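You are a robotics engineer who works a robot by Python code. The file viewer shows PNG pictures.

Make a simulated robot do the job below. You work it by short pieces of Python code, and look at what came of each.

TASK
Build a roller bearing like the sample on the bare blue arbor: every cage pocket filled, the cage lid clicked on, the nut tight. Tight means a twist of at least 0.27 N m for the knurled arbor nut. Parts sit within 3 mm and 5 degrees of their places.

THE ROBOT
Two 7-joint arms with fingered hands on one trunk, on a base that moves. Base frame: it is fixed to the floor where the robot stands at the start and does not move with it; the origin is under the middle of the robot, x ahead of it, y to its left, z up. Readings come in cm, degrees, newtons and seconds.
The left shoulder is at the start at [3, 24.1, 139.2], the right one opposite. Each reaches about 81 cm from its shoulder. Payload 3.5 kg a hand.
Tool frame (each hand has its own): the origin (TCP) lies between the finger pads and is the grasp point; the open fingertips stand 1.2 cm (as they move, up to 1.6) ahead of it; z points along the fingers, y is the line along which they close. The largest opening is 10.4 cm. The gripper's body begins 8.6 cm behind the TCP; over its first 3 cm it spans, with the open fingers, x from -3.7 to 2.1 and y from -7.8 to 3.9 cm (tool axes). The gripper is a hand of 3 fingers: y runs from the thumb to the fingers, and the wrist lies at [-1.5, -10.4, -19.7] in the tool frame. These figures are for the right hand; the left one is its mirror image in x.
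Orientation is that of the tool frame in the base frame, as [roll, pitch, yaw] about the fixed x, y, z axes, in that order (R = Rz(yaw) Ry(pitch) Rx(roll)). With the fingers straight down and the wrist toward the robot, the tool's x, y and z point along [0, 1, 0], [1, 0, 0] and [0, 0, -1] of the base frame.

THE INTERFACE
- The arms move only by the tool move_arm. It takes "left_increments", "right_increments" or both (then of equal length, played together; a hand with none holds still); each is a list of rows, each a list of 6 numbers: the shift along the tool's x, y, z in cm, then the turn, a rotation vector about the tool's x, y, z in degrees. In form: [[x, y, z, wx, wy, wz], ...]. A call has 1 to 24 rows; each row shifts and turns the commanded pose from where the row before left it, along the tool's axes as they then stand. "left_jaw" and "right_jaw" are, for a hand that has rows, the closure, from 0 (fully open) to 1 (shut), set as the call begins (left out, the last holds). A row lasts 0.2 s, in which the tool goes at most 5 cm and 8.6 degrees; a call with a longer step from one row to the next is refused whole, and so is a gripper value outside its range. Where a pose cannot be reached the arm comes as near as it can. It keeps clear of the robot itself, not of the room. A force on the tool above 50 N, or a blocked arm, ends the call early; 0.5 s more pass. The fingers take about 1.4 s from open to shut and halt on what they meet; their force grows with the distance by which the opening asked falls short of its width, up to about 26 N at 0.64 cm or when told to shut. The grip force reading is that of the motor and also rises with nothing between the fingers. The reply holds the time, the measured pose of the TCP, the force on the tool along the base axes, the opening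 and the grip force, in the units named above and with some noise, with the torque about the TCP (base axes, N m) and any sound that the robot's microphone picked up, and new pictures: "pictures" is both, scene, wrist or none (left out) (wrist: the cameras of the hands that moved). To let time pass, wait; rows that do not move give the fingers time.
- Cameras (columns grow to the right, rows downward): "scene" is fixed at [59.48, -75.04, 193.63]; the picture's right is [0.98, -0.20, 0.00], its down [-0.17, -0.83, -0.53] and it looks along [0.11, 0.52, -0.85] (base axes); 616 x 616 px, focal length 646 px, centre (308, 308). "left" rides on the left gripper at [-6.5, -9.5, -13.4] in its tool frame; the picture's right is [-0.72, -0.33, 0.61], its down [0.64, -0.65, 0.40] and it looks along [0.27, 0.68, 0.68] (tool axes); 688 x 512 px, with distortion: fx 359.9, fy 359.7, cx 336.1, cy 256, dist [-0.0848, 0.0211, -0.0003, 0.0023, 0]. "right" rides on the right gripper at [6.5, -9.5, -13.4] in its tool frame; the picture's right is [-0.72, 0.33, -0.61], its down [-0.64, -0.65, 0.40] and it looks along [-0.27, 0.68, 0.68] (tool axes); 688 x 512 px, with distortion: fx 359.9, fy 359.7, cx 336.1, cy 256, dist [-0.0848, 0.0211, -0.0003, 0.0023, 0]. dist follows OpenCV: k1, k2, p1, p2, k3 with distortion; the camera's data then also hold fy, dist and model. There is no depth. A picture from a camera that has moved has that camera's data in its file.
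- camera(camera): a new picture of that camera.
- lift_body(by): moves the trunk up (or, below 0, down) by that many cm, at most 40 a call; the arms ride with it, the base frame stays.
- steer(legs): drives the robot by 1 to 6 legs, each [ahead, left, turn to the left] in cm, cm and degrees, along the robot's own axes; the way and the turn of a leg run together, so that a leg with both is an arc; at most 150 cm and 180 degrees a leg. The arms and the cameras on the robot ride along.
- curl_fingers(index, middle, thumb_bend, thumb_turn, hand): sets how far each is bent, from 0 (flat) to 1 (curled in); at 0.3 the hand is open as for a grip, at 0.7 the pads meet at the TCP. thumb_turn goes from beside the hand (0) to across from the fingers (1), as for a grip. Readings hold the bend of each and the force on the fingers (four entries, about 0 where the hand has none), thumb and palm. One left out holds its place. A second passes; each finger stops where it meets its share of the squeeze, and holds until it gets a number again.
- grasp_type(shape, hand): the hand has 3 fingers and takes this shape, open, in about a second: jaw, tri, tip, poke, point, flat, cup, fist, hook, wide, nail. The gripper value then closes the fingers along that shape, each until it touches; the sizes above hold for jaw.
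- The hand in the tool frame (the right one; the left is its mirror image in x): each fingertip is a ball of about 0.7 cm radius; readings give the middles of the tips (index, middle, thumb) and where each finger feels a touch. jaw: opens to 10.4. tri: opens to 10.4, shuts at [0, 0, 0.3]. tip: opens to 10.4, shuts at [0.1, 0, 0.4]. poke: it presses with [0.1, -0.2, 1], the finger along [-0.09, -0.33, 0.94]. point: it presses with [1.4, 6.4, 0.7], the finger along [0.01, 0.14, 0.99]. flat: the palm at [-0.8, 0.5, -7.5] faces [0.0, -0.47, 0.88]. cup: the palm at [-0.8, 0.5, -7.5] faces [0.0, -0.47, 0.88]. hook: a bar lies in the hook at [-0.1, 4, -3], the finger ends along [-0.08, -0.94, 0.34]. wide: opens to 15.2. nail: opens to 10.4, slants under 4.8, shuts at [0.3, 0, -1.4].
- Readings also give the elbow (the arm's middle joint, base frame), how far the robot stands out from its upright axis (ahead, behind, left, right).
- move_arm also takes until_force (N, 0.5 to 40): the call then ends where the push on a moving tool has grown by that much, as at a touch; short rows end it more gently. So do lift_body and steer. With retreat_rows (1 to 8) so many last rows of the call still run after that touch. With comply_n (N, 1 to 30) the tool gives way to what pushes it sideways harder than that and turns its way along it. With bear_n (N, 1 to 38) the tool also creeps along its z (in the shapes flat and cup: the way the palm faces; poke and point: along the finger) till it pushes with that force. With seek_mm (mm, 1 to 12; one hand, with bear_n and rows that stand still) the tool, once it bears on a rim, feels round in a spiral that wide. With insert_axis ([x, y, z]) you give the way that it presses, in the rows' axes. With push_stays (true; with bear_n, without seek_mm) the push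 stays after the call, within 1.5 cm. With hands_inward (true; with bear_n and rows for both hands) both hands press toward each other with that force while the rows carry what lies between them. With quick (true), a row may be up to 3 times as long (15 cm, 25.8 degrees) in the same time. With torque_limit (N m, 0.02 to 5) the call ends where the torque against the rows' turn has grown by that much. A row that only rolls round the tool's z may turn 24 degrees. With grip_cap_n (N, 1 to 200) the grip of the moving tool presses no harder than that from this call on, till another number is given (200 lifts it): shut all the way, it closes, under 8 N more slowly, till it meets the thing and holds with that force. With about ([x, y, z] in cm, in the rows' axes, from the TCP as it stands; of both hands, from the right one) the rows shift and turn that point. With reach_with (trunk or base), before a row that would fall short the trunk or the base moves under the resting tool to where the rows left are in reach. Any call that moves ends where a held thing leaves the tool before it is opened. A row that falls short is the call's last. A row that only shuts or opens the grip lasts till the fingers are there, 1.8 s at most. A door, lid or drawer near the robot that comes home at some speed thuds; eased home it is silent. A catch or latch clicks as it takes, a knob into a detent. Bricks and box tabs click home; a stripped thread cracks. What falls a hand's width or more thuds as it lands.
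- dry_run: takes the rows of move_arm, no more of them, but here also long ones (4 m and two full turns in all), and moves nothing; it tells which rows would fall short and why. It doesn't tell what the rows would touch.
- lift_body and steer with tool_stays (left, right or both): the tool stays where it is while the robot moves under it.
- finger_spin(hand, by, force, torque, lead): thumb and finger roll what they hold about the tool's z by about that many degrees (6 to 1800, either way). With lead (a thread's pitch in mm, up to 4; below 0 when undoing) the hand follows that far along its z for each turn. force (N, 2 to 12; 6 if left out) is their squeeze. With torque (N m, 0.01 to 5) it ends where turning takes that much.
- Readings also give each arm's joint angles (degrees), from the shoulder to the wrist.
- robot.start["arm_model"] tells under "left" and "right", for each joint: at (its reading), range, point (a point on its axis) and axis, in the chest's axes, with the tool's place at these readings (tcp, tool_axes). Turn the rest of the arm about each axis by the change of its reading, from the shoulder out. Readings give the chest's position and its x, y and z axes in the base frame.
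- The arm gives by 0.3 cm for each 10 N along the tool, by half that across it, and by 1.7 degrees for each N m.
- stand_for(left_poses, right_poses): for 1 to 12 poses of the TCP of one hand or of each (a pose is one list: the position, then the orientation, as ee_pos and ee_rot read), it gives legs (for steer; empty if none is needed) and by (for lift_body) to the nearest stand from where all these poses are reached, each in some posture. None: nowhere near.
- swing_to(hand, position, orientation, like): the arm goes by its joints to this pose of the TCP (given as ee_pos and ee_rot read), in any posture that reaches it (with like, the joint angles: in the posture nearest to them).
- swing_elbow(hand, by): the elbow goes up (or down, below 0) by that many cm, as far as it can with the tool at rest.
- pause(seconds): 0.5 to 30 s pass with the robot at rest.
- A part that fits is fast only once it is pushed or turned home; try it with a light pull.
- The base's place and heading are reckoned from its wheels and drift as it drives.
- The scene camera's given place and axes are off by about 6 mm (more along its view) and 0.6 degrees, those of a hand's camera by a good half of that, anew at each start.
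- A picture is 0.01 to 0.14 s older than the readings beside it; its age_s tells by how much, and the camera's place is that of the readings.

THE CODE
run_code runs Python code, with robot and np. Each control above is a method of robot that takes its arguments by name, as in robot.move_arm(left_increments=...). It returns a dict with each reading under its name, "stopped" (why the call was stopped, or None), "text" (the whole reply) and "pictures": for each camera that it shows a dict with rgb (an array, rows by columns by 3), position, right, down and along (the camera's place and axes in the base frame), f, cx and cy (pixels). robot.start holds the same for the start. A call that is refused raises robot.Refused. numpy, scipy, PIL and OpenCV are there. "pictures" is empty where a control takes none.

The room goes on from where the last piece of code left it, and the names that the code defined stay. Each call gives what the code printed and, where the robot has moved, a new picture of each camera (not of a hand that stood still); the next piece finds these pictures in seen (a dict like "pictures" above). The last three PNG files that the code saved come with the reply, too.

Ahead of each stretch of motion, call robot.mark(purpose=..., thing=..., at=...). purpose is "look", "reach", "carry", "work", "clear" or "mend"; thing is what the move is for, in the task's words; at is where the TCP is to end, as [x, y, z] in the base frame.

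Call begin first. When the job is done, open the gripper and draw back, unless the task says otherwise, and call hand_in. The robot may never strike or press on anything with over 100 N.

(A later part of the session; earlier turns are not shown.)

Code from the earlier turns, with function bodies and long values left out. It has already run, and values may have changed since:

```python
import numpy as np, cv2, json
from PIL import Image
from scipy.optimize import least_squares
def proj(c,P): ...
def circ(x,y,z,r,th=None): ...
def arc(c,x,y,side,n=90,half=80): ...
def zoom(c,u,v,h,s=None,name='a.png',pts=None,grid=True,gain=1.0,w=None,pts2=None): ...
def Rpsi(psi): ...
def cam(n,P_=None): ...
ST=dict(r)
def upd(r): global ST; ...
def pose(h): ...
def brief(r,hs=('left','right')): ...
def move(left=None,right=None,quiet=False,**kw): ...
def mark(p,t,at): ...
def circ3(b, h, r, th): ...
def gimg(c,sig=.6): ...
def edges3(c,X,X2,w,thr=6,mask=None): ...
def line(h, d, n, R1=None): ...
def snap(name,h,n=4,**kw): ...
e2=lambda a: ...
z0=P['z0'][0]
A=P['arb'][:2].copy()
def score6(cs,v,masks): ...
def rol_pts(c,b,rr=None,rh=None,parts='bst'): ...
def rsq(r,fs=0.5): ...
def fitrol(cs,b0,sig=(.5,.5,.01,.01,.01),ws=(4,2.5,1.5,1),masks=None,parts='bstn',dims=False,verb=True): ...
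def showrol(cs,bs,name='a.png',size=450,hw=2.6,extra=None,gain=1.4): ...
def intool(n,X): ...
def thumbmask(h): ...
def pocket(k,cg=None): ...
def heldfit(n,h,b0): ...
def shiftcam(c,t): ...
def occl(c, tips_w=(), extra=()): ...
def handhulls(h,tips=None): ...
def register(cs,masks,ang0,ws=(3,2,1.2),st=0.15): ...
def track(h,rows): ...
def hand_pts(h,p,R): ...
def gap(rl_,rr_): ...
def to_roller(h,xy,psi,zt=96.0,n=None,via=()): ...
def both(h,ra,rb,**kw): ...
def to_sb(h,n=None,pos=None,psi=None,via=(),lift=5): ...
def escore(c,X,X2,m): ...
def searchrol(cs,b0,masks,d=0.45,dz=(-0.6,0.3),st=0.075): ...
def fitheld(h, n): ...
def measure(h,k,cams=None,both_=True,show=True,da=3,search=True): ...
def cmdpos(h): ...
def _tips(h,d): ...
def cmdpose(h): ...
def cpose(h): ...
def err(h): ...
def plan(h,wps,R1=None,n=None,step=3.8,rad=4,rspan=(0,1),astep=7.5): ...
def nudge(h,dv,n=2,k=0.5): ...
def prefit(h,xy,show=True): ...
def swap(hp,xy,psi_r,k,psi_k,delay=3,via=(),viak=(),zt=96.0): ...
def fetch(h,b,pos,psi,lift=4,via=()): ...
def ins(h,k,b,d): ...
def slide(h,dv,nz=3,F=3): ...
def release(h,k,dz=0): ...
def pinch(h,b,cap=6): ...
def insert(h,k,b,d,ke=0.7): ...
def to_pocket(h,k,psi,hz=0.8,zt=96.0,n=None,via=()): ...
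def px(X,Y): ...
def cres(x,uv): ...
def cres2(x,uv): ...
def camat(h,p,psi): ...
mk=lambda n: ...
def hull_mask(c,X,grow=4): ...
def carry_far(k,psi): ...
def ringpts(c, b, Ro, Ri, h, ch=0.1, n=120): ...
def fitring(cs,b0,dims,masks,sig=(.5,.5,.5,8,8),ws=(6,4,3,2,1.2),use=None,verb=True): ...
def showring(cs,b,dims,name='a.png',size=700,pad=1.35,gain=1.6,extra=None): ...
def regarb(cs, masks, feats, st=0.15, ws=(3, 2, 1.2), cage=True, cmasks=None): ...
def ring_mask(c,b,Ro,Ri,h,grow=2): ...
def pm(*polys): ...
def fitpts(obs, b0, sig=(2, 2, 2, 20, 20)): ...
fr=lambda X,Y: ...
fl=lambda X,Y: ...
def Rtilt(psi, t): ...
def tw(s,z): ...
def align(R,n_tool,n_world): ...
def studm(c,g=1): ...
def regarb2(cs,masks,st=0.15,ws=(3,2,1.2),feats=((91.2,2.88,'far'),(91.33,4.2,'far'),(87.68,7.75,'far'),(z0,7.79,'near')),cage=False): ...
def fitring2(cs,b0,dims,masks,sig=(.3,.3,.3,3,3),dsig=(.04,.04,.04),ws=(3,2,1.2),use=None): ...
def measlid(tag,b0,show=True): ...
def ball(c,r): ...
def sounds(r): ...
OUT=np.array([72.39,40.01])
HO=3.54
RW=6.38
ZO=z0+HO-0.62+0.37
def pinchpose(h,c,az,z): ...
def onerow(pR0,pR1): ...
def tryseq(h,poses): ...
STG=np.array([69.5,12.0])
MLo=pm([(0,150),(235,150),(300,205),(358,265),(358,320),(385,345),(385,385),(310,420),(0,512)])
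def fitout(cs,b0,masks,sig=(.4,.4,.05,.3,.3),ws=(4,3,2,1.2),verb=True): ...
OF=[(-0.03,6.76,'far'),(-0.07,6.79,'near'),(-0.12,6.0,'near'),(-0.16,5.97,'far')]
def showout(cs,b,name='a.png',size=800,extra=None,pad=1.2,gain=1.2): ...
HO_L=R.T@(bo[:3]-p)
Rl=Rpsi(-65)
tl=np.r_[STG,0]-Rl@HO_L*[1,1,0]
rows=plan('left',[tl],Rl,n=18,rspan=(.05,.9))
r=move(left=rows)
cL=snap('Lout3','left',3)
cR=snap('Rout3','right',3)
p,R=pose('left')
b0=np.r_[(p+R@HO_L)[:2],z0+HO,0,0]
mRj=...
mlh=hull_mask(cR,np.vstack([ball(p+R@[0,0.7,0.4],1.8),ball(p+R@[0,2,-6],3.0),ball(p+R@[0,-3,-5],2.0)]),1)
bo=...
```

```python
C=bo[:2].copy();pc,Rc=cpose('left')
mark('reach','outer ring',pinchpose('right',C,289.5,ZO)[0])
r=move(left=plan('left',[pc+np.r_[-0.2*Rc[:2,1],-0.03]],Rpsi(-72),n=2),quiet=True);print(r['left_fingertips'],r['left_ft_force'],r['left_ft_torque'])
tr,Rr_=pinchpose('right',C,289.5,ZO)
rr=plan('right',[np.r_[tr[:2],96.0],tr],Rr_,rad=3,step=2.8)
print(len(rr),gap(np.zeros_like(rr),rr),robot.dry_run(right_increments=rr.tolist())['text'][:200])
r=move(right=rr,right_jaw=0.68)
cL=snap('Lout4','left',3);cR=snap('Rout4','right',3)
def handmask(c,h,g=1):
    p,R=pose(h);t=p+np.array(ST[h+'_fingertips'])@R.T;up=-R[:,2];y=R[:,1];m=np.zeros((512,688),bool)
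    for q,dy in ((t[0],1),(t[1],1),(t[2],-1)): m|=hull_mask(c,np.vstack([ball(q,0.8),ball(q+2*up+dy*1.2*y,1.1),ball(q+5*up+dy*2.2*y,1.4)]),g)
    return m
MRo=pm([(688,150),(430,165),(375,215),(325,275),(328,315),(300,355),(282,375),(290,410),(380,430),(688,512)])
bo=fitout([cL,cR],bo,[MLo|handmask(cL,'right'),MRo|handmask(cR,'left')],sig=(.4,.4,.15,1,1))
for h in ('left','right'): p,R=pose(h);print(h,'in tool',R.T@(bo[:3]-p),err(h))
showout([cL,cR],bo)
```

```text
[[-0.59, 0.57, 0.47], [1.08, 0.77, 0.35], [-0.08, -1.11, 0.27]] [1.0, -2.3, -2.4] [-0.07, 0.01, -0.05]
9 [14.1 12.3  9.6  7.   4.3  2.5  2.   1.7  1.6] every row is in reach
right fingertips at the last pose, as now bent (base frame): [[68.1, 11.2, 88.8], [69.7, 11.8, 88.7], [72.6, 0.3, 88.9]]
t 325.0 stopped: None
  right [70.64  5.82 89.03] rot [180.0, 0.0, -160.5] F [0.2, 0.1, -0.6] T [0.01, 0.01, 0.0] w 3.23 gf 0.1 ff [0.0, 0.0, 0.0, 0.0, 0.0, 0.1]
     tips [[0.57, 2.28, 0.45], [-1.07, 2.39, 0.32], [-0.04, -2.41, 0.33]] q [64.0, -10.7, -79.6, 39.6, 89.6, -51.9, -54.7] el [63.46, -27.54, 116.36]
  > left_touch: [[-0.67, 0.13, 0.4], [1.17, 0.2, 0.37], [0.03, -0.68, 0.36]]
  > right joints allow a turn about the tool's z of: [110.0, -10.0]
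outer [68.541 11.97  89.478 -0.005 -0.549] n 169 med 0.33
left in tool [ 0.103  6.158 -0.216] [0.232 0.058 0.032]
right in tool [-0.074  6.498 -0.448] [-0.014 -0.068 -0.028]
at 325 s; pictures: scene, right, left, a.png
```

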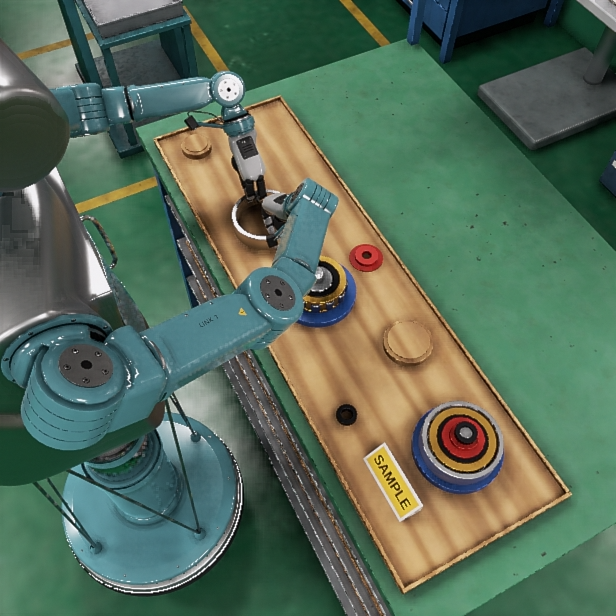

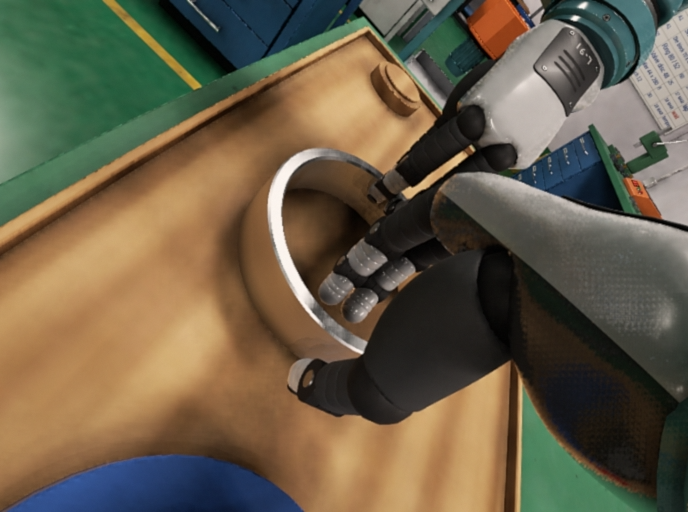

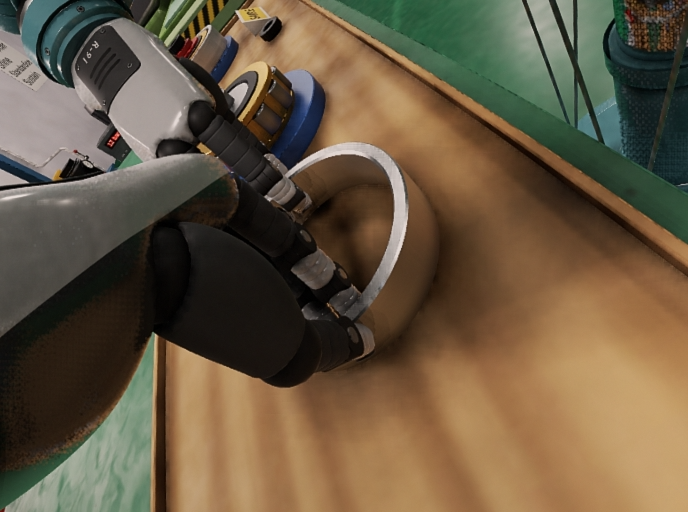

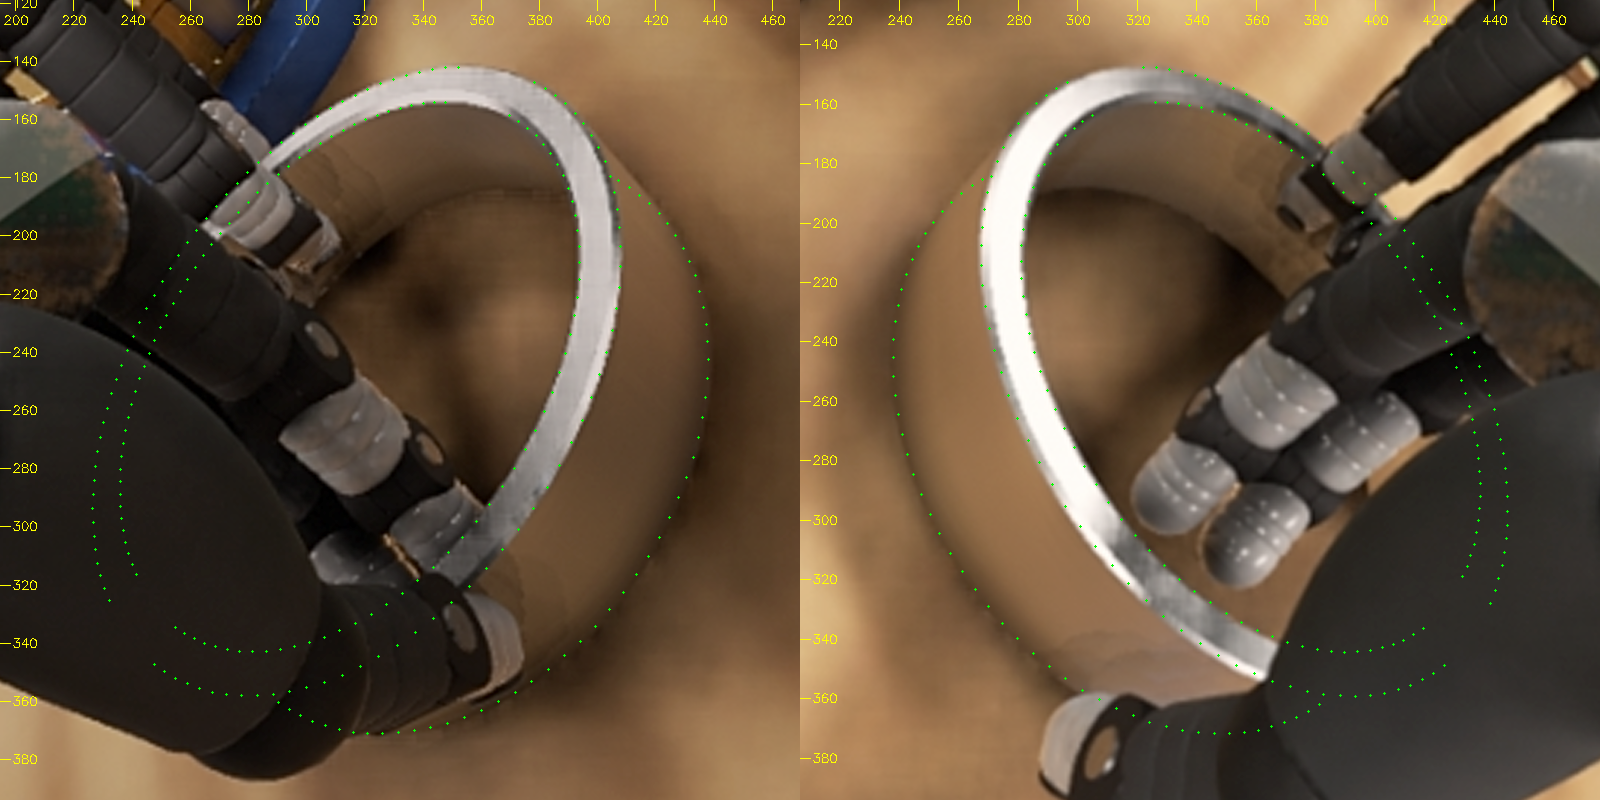

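```python
r=move(right=np.zeros((1,6)),right_jaw=1.0,grip_cap_n=20)
print(r['left_finger forces'],r['left_ft_force'])
def twoplan(wps,n=None,rad=3,step=2.6):
    # the same shifts for both hands; wps are offsets from now
    out={}
    for h in ('left','right'):
        p,R=cpose(h);out[h]=plan(h,[p+np.array(w,float) for w in wps],R,rad=rad,n=n,step=step);n=len(out[h])
    return out
cL=snap('Lout5','left',2);cR=snap('Rout5','right',2)
MRo=pm([(688,150),(430,165),(375,225),(322,295),(318,320),(296,345),(295,385),(380,400),(688,512)])
bo=fitout([cL,cR],bo,[MLo|handmask(cL,'right'),MRo|handmask(cR,'left')],sig=(.4,.4,.15,1,1))
HOT={h:pose(h)[1].T@(bo[:3]-pose(h)[0]) for h in ('left','right')};print(HOT)
dxy=A-bo[:2];zl=95.3-z0;zh=91.9-z0
TP=twoplan([(0,0,zl),(*dxy,zl),(*dxy,zh)],rad=2.5,step=2.4)
print(len(TP['left']),robot.dry_run(left_increments=TP['left'].tolist(),right_increments=TP['right'].tolist())['text'][:400])
```

```text
t 326.8 stopped: None
  right [70.59  5.83 88.98] rot [180.0, 0.0, -160.5] F [-0.8, 0.0, -0.7] T [0.01, 0.03, 0.03] w 0.54 gf 20.1 ff [10.4, 5.5, 0.0, 0.0, 14.7, 0.1]
     tips [[0.58, 0.93, 0.39], [-1.11, 0.95, 0.46], [0.15, -0.85, 0.22]] q [64.0, -10.7, -79.6, 39.5, 89.5, -51.9, -54.7] el [62.86, -27.77, 116.32]
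  > left_mean force: [0.38, -0.28, -2.86]
  > left_touch: [[-0.56, 0.27, 0.42], [1.16, 0.27, 0.41], [-0.01, -0.66, 0.25]]
  > right_mean force: [-0.4, 0.82, -0.02]
  > right_touch: [[0.6, 0.51, 0.43], [-1.18, 0.5, 0.37], [-0.03, -0.39, 0.26]]
  > right joints allow a turn about the tool's z of: [110.0, -10.0]
[12.7, 6.8, 0.1, 0.0, 18.9, 0.0] [0.0, -0.6, -3.8]
outer [68.52  11.899 89.438  0.097 -0.414] n 174 med 0.33
{'left': array([ 0.074,  6.212, -0.176]), 'right': array([-0.075,  6.412, -0.458])}
16 every row is in reach
left fingertips at the last pose, as now bent (base frame): [[73.3, -2.3, 94.9], [75.0, -1.9, 94.9], [73.4, -0.5, 95.0]]
right fingertips at the last pose, as now bent (base frame): [[77.2, -12.8, 94.8], [78.8, -12.1, 94.8], [78.3, -14.3, 94.9]]
at 327 s; pictures: scene, right
```

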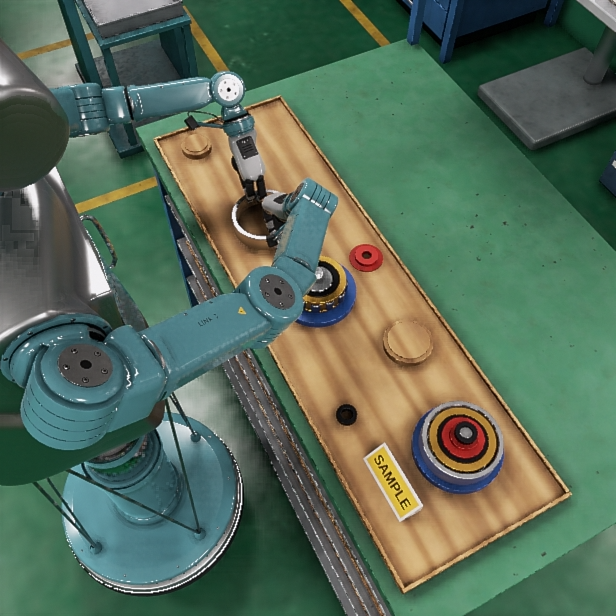

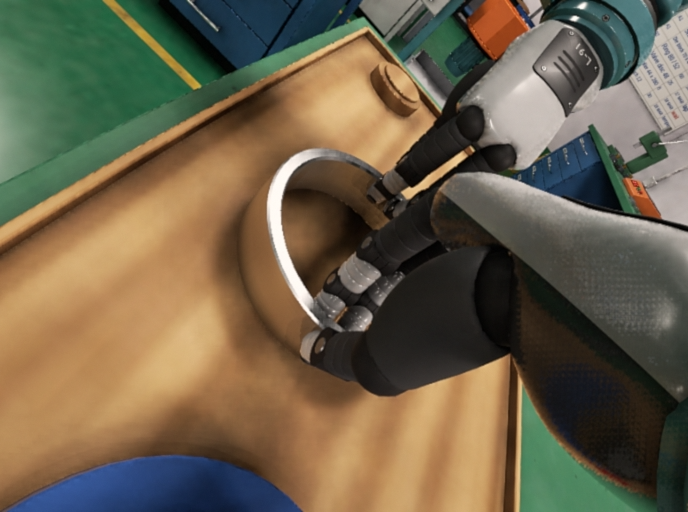

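```python
mark('carry','outer ring',np.r_[A+RW*e2(289.5),95.3])
TP=twoplan([(0,0,2.0)],n=3)
r=move(left=TP['left'],right=TP['right'])
ok=r['stopped'] is None and r['left_ft_force'][2]<-2 and r['right_ft_force'][2]<-2 and r['left_touch'][2] is not None and r['right_touch'][2] is not None
assert ok
TP=twoplan([(0,0,zl-2),(*dxy,zl-2),(*dxy,zh-2)],rad=2.5,step=2.3)
r=move(left=TP['left'],right=TP['right'])
cL=snap('Lout6','left',3);cR=snap('Rout6','right',3)
b0=np.r_[np.mean([pose(h)[0]+pose(h)[1]@HOT[h] for h in HOT],0),0,0];print(b0)
showout([cL,cR],b0,extra=np.vstack([circ(*A,91.18,5.53),circ(*A,91.3,4.2),circ(*A,87.68,7.75)]),pad=1.3)
```

```text
t 327.9 stopped: None
  left [66.26 17.69 91.07] rot [179.7, -0.1, 18.2] F [-0.3, -0.6, -4.6] T [-0.03, -0.02, 0.05] w 0.08 gf 19.7 ff [13.5, 5.9, 0.0, 0.1, 18.6, 0.0]
     tips [[-0.59, 0.57, 0.47], [1.1, 0.65, 0.38], [0.06, -1.16, 0.31]] q [38.0, 39.9, -32.7, 76.7, 84.7, -82.3, -76.1] el [36.44, 24.45, 111.5]
  right [70.77  5.86 91.09] rot [180.0, 0.0, -160.5] F [-0.6, 0.2, -4.8] T [-0.01, -0.03, -0.02] w 0.46 gf 19.6 ff [12.4, 6.5, 0.0, 0.0, 18.3, 0.0]
     tips [[0.73, 0.86, 0.44], [-1.11, 0.95, 0.46], [0.15, -0.85, 0.22]] q [67.1, -8.7, -83.0, 44.4, 92.0, -51.7, -50.5] el [64.18, -28.36, 117.44]
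  > left_touch: [[-0.69, 0.24, 0.36], [1.17, 0.21, 0.42], [0.03, -0.66, 0.32]]
  > right_touch: [[0.8, 0.43, 0.42], [-1.15, 0.48, 0.38], [0.08, -0.37, 0.27]]
  > left joints allow a turn about the tool's z of: [110.0, -200.0]
  > right joints allow a turn about the tool's z of: [110.0, -10.0]
t 331.6 stopped: None
  left [73.76 -1.55 95.31] rot [179.8, 0.1, 17.8] F [1.4, -1.6, -4.3] T [-0.07, 0.03, 0.07] w 0.05 gf 20.1 ff [14.3, 6.3, 0.1, 0.1, 17.5, 0.0]
     tips [[-0.59, 0.57, 0.47], [1.18, 0.58, 0.38], [0.06, -1.16, 0.31]] q [47.8, 19.1, -44.0, 81.3, 70.9, -79.5, -50.6] el [45.47, 16.83, 110.58]
  right [ 78.19 -13.18  95.17] rot [179.9, 0.0, -160.5] F [-1.6, 1.6, -5.6] T [0.03, 0.0, 0.01] w 0.47 gf 19.7 ff [13.1, 6.9, 0.0, 0.0, 17.6, 0.1]
     tips [[0.68, 0.82, 0.35], [-1.11, 0.95, 0.46], [0.15, -0.85, 0.22]] q [68.3, 27.9, -78.7, 77.2, 97.8, -59.1, -53.6] el [69.2, -46.63, 118.56]
  > left_touch: [[-0.67, 0.25, 0.44], [1.33, 0.2, 0.38], [0.12, -0.71, 0.32]]
  > right_touch: [[0.7, 0.32, 0.39], [-1.2, 0.5, 0.38], [0.19, -0.53, 0.3]]
  > left joints allow a turn about the tool's z of: [70.0, -140.0]
  > right joints allow a turn about the tool's z of: [220.0, -60.0]
[75.925 -7.276 95.573  0.     0.   ]
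at 332 s; pictures: scene, right, left, a.png
```

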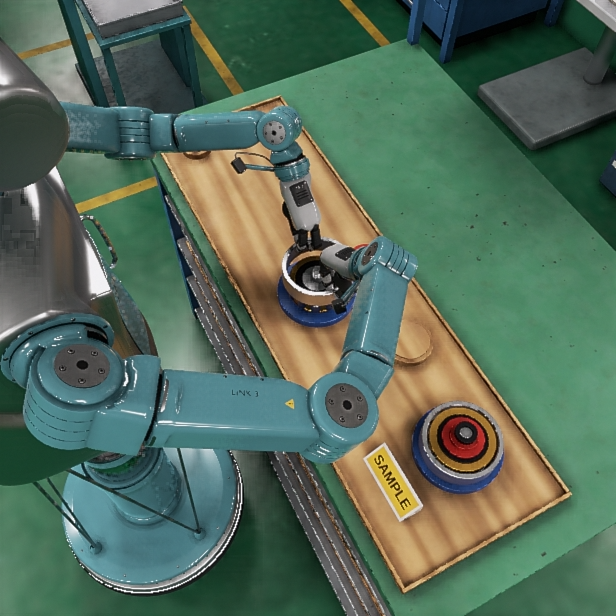

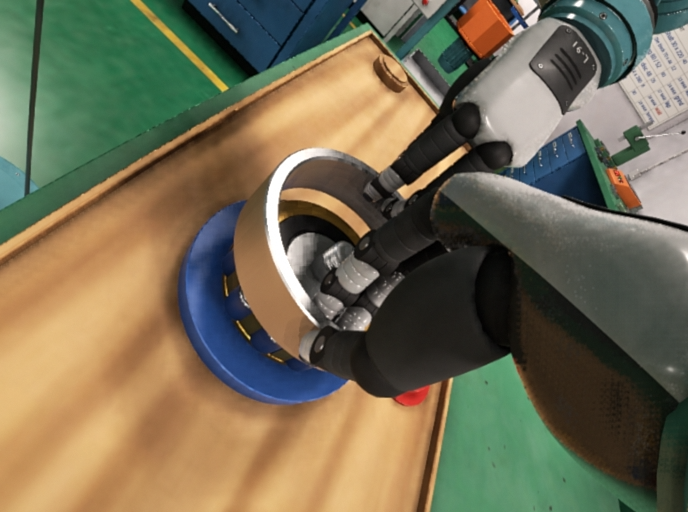

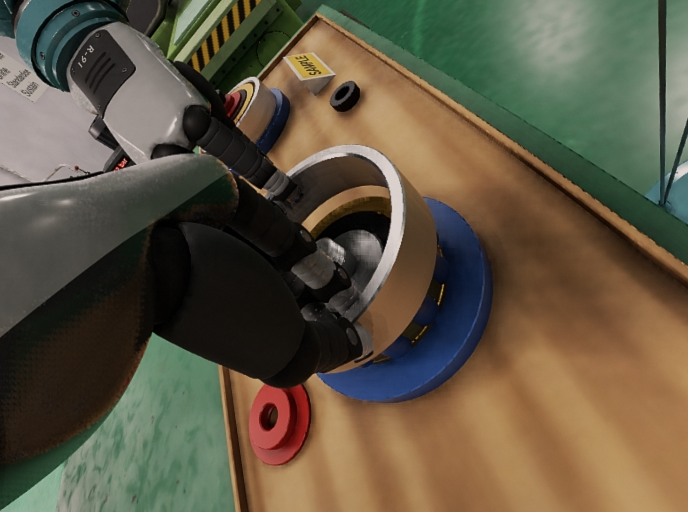

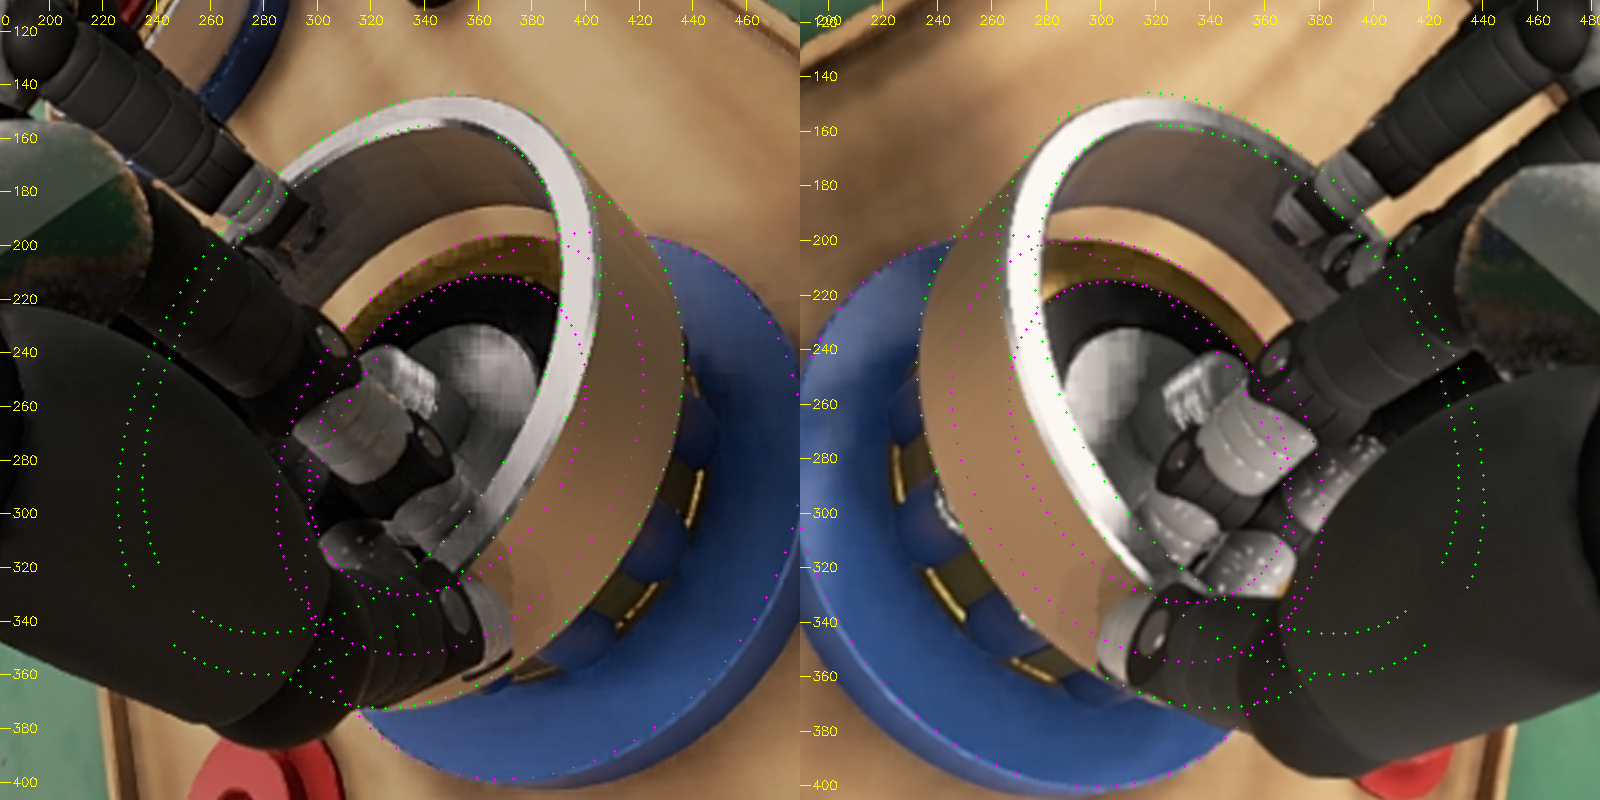

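```python
def regarb3(cs,masks,feats,st=0.15,ws=(3,2,1.2)):
    out=[];ts=[]
    for c,m in zip(cs,masks):
        gimg(c);t=np.zeros(3);G_=[]
        for z,r_,sd in feats:
            th=arc(c,*A,sd,n=int(60+14*r_));G_.append((circ(*A,z,r_,th),circ(*A,z,r_,th+1e-3),m|studm(c)|(hull_mask(c,np.vstack([circ(*A,87.7,5.9),circ(*A,91.2,5.9)]),1) if z<89 else False)))
        for w in ws:
            E=[edges3(shiftcam(c,t),X,X2,w,thr=8,mask=mm) for X,X2,mm in G_]
            f=least_squares(lambda t:np.r_[rsq(np.concatenate([np.sum((proj(shiftcam(c,t),g[0])-q)*nn,1)[ok] for g,(ok,q,nn) in zip(G_,E)])),t/st],t,x_scale=st,max_nfev=20);t=f.x
        print('reg',t,[int(e[0].sum()) for e in E],np.median(np.abs(f.fun[:-3])).round(2));out.append(shiftcam(c,t));ts.append(t)
    return out,ts
FE=((91.2,2.88,'far'),(91.33,4.2,'far'),(91.16,5.5,'far'),(87.68,7.75,'far'),(z0,7.79,'near'))
def measout(tag,b0,cams=None):
    cL,cR=cams or (snap('Lout'+tag,'left',3),snap('Rout'+tag,'right',3))
    hm=[MLo|handmask(cL,'right'),MRo|handmask(cR,'left')]
    cs,ts=regarb3([cL,cR],[m|ring_mask(c,b0,6.8,5.96,3.5,2) for m,c in zip(hm,(cL,cR))],FE)
    b=fitout(cs,b0+np.r_[np.mean(ts,0),0,0],hm,sig=(.4,.4,.3,3,3))
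    cb=circ3(b,-3.5,0.0,np.zeros(1))[0];print('bottom centre',cb,'off',cb[:2]-A,'tilt',b[3:],'err',err('left'),err('right'))
    showout(cs,b,extra=np.vstack([circ(*A,91.16,5.5),circ(*A,91.33,4.2),circ(*A,87.68,7.75),circ(*A,z0,7.79)]),pad=1.3);return b,cb
OF=OF+[(-3.45,6.78,'near'),(-3.35,5.97,'far')]
bo,cb=measout('6',b0,(cL,cR))
```

```text
reg [ 0.095 -0.022 -0.041] [17, 22, 26, 0, 68] 0.25
reg [-0.012  0.008 -0.056] [17, 25, 32, 0, 70] 0.22
outer [76.088 -7.243 95.393 -0.851  1.562] n 242 med 0.46
bottom centre [75.993 -7.295 91.895] off [0.044 0.085] tilt [-0.851  1.562] err [ 0.013  0.015 -0.002] [0.086 0.215 0.035]
at 332 s; pictures: scene, a.png
```

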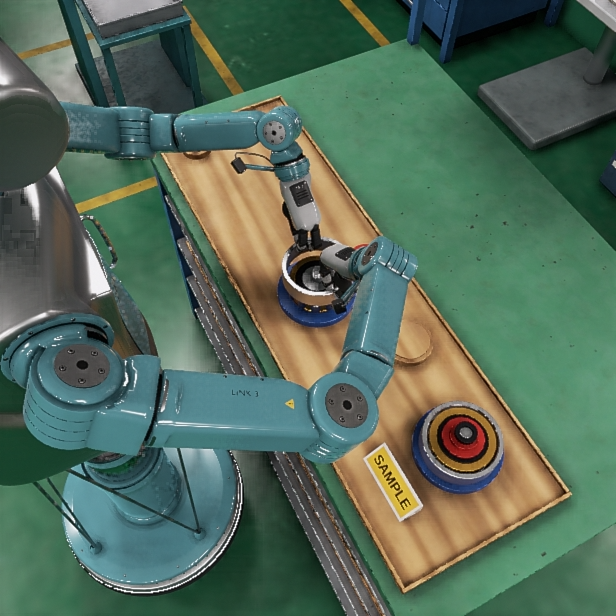

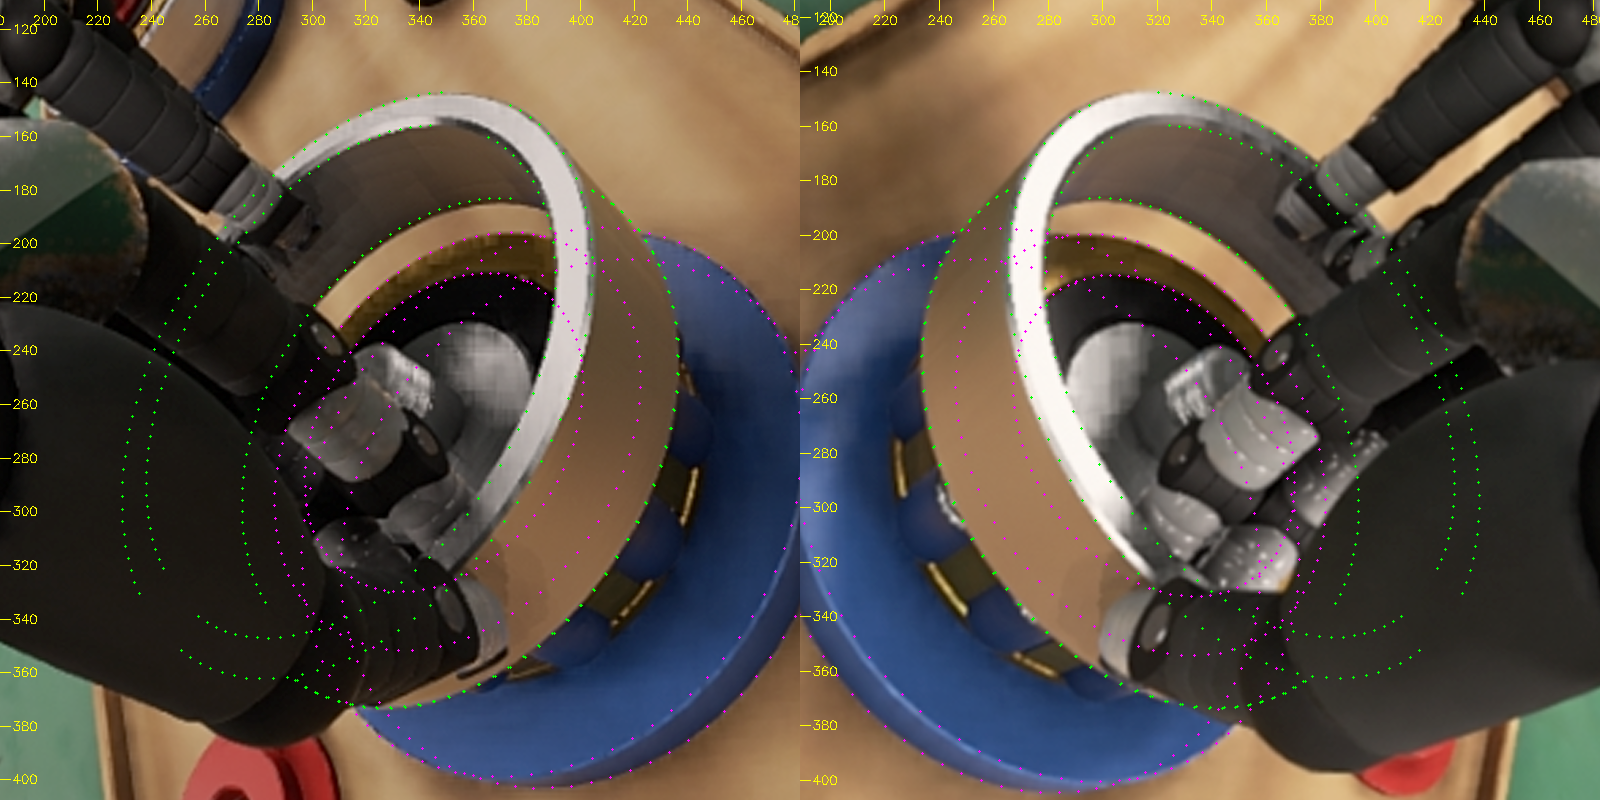

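```python
p0={h:pose(h)[0] for h in HOT}
mark('carry','outer ring',p0['right']+[0,0,-2.8])
rows={h:np.vstack([line(h,[-0.02,-0.035,-1.0],2),line(h,[0,0,-1.8],8)]) for h in HOT}
r=move(left=rows['left'],right=rows['right'],until_force=5)
dz=np.mean([pose(h)[0]-p0[h] for h in HOT],0);print(dz,sounds(r))
cL=snap('Lout7','left',3);cR=snap('Rout7','right',3)
showout([cL,cR],bo+np.r_[dz,0,0],pad=1.3)
```

```text
t 333.9 stopped: None
  left [73.81 -1.69 92.55] rot [179.8, 0.1, 17.8] F [2.0, -2.6, -4.2] T [-0.05, -0.01, 0.06] w 0.06 gf 20.0 ff [14.6, 6.7, 0.1, 0.0, 17.5, 0.0]
     tips [[-0.59, 0.57, 0.47], [1.11, 0.74, 0.39], [-0.01, -1.11, 0.33]] q [46.0, 18.3, -44.7, 78.0, 70.1, -76.7, -53.9] el [44.7, 16.31, 109.42]
  right [ 77.94 -13.34  92.39] rot [179.9, 0.0, -160.5] F [-0.7, 2.5, -4.9] T [0.01, 0.01, 0.01] w 0.44 gf 20.1 ff [14.0, 6.7, 0.0, 0.0, 16.9, 0.1]
     tips [[0.68, 0.82, 0.35], [-1.11, 0.95, 0.46], [0.15, -0.85, 0.22]] q [66.8, 27.0, -80.6, 74.6, 98.5, -56.4, -56.5] el [68.87, -46.38, 117.59]
  > left_touch: [[-0.71, 0.29, 0.45], [1.3, 0.22, 0.42], [0.1, -0.61, 0.31]]
  > right_touch: [[0.67, 0.38, 0.43], [-1.17, 0.49, 0.36], [0.18, -0.31, 0.28]]
  > left joints allow a turn about the tool's z of: [60.0, -140.0]
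  > right joints allow a turn about the tool's z of: [210.0, -50.0]
[-0.1  -0.15 -2.77] []
at 334 s; pictures: scene, right, left, a.png
```

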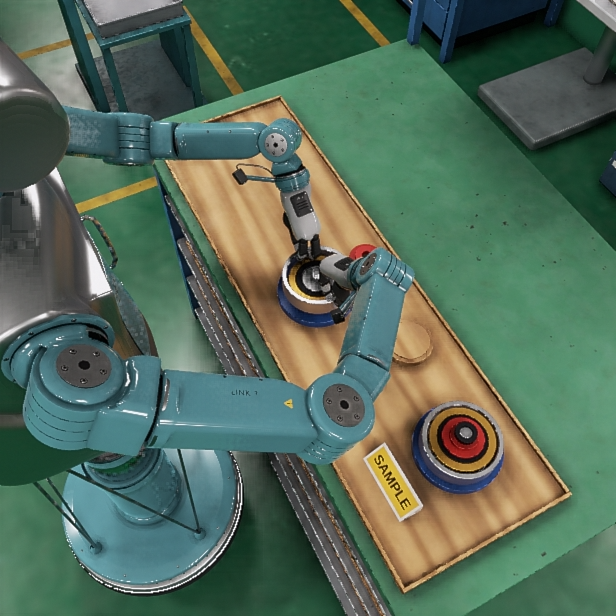

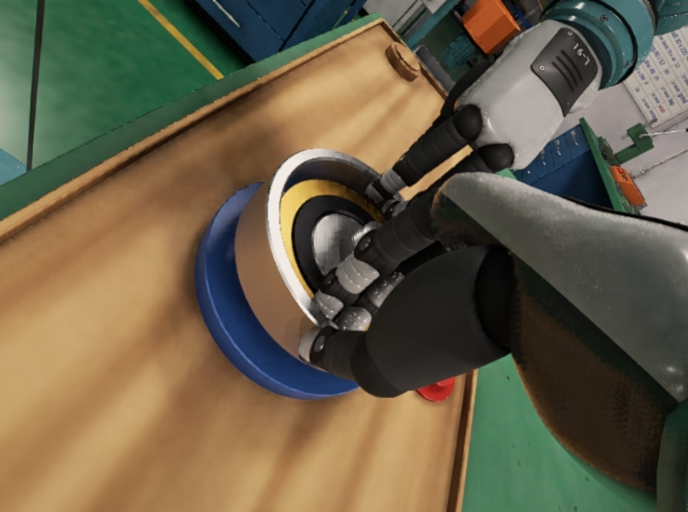

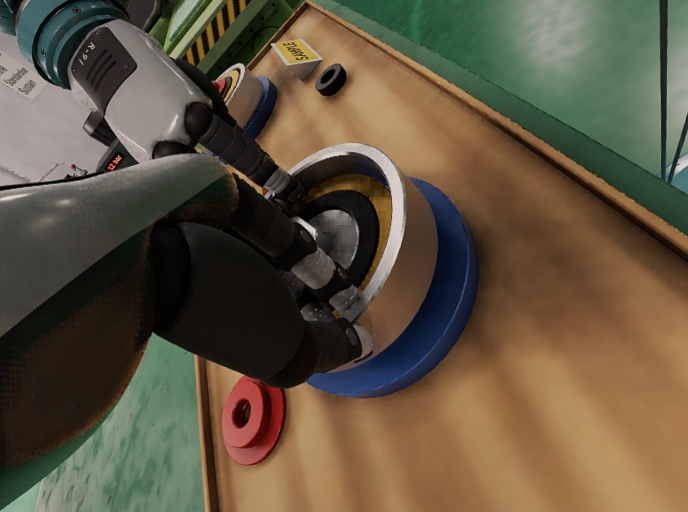

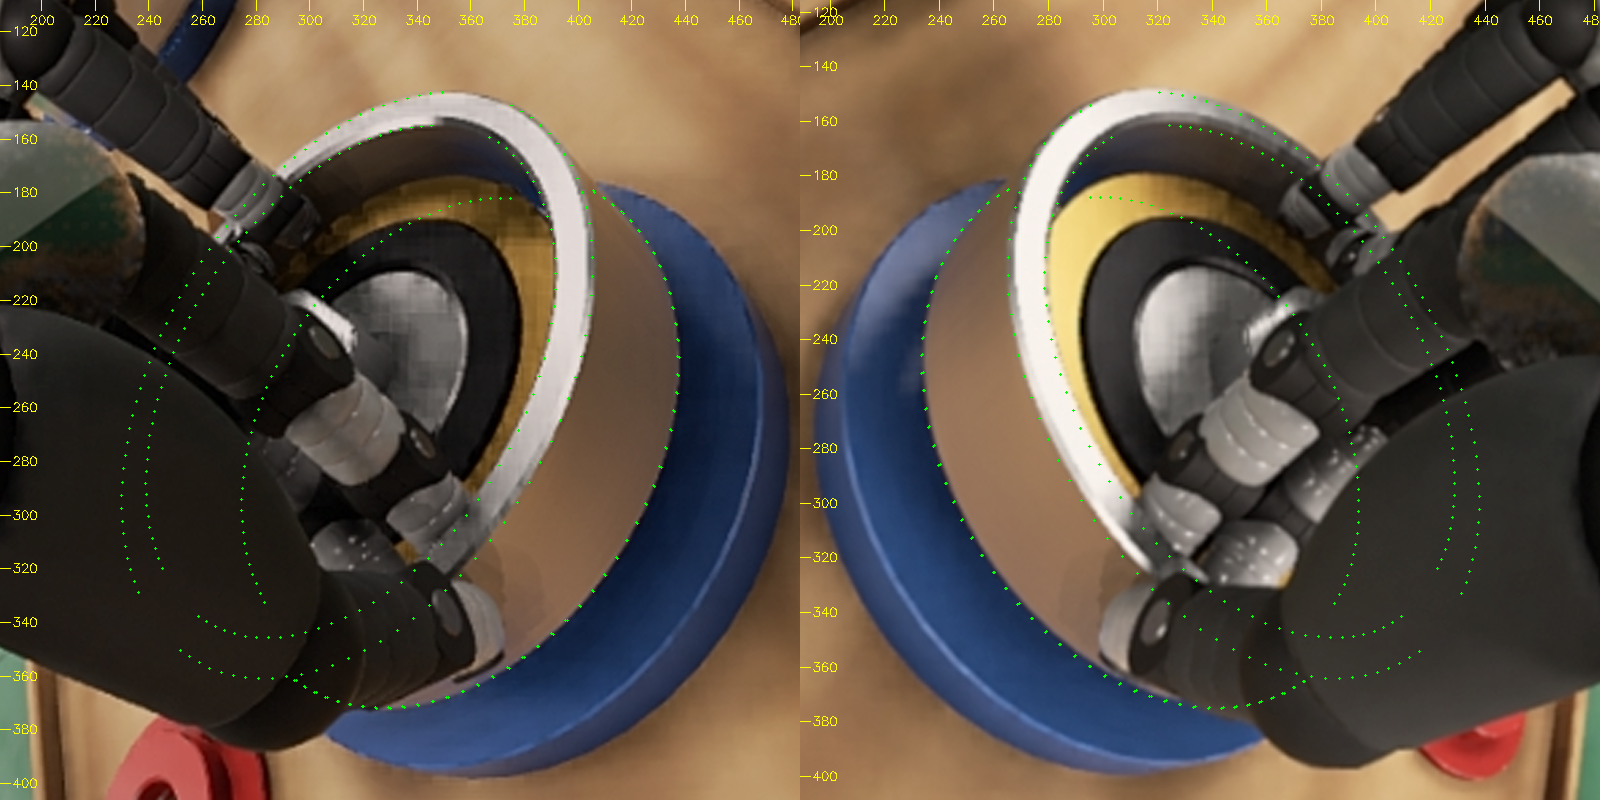

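```python
print(pose('left'),pose('right'))
for k,v in ST.items():
    if k not in ('text','pictures'): print(k, v)
```

```text
(array([73.81, -1.69, 92.55]), array([[ 0.952,  0.306, -0.001],
       [ 0.306, -0.952, -0.004],
       [-0.002,  0.003, -1.   ]])) (array([ 77.94, -13.34,  92.39]), array([[-0.943, -0.334, -0.001],
       [-0.334,  0.943,  0.002],
       [ 0.   ,  0.002, -1.   ]]))
stopped None
time_s 333.9
left_ee_pos [73.81, -1.69, 92.55]
left_ee_rot [179.8, 0.1, 17.8]
left_ft_force [2.0, -2.6, -4.2]
left_ft_torque [-0.05, -0.01, 0.06]
left_gripper_width 0.06
left_gripper_force 20.0
left_shape jaw
left_bend [0.7, 0.7, 0.67, 1.0]
left_finger forces [14.6, 6.7, 0.1, 0.0, 17.5, 0.0]
left_fingertips [[-0.59, 0.57, 0.47], [1.11, 0.74, 0.39], [-0.01, -1.11, 0.33]]
left_joint angles [46.0, 18.3, -44.7, 78.0, 70.1, -76.7, -53.9]
left_elbow [44.7, 16.31, 109.42]
right_ee_pos [77.94, -13.34, 92.39]
right_ee_rot [179.9, 0.0, -160.5]
right_ft_force [-0.7, 2.5, -4.9]
right_ft_torque [0.01, 0.01, 0.01]
right_gripper_width 0.44
right_gripper_force 20.1
right_shape jaw
right_bend [0.69, 0.68, 0.68, 1.0]
right_finger forces [14.0, 6.7, 0.0, 0.0, 16.9, 0.1]
right_fingertips [[0.68, 0.82, 0.35], [-1.11, 0.95, 0.46], [0.15, -0.85, 0.22]]
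right_joint angles [66.8, 27.0, -80.6, 74.6, 98.5, -56.4, -56.5]
right_elbow [68.87, -46.38, 117.59]
trunk travel left (down, up) [-39.6, 35.8]
robot x, y, heading [30.13, -21.56, 17.0]
stands out [55.3, 24.0, 39.3, 42.3]
chest position [32.28, -20.83, 130.26]
chest axes [[0.9531, 0.2956, -0.0643], [-0.2962, 0.9551, 0.0], [0.0614, 0.0191, 0.9979]]
left joints allow a turn about the tool's z of [60.0, -140.0]
left_mean force [0.38, -0.28, -2.86]
left_touch [[-0.71, 0.29, 0.45], [1.3, 0.22, 0.42], [0.1, -0.61, 0.31]]
right_mean force [-0.4, 0.82, -0.02]
right joints allow a turn about the tool's z of [210.0, -50.0]
stopped in row 6 (left hand) the force on the tool changed by as much as was asked; the commanded pose now lies on the row's line, as far along as the tool got
stopped in row 1 (left hand) the held thing left the tool; the commanded pose is now the measured one
stopped in row 4 (left hand) the held thing left the tool; the commanded pose is now the measured one
right_touch [[0.67, 0.38, 0.43], [-1.17, 0.49, 0.36], [0.18, -0.31, 0.28]]
heard snap
stopped in row 5 (right hand) the held thing left the tool; the commanded pose is now the measured one
stopped in row 5 (left hand) the force on the tool changed by as much as was asked; the commanded pose now lies on the row's line, as far along as the tool got
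right hand out of reach, approached as far as the arm can row 1 (row 1: the arm is stretched; short by 0.5 cm and 0.0 degrees)
stopped in row 4 (right hand) the held thing left the tool; the commanded pose is now the measured one
stopped in row 1 (right hand) the held thing left the tool; the commanded pose is now the measured one
stopped in row 3 (right hand) the force on the tool changed by as much as was asked; the commanded pose now lies on the row's line, as far along as the tool got
stopped in row 11 (right hand) the force on the tool changed by as much as was asked; the commanded pose now lies on the row's line, as far along as the tool got
at 334 s; pictures: none, as the robot has not moved
```

```python
bo,cb=measout('z9',np.array([76.0,-7.3,92.6,0,0]))
from PIL import Image
cS=snap('Sz9','scene',2)
Image.fromarray(np.hstack([cam('Loutz9')['rgb'],cam('Routz9')['rgb']]).astype(np.uint8)).save('hands.png')
```

```text
reg [0.056 0.061 0.03 ] [11, 0, 0, 0, 60] 0.24
reg [ 0.088 -0.018 -0.01 ] [15, 0, 0, 0, 72] 0.28
outer [75.994 -7.361 92.73  -0.433  0.816] n 243 med 0.41
bottom centre [75.944 -7.387 89.231] off [-0.004 -0.007] tilt [-0.433  0.816] err [ 0.028 -0.099 -0.022] [-0.148  0.07   0.022]
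at 334 s; pictures: scene, a.png, hands.png
```

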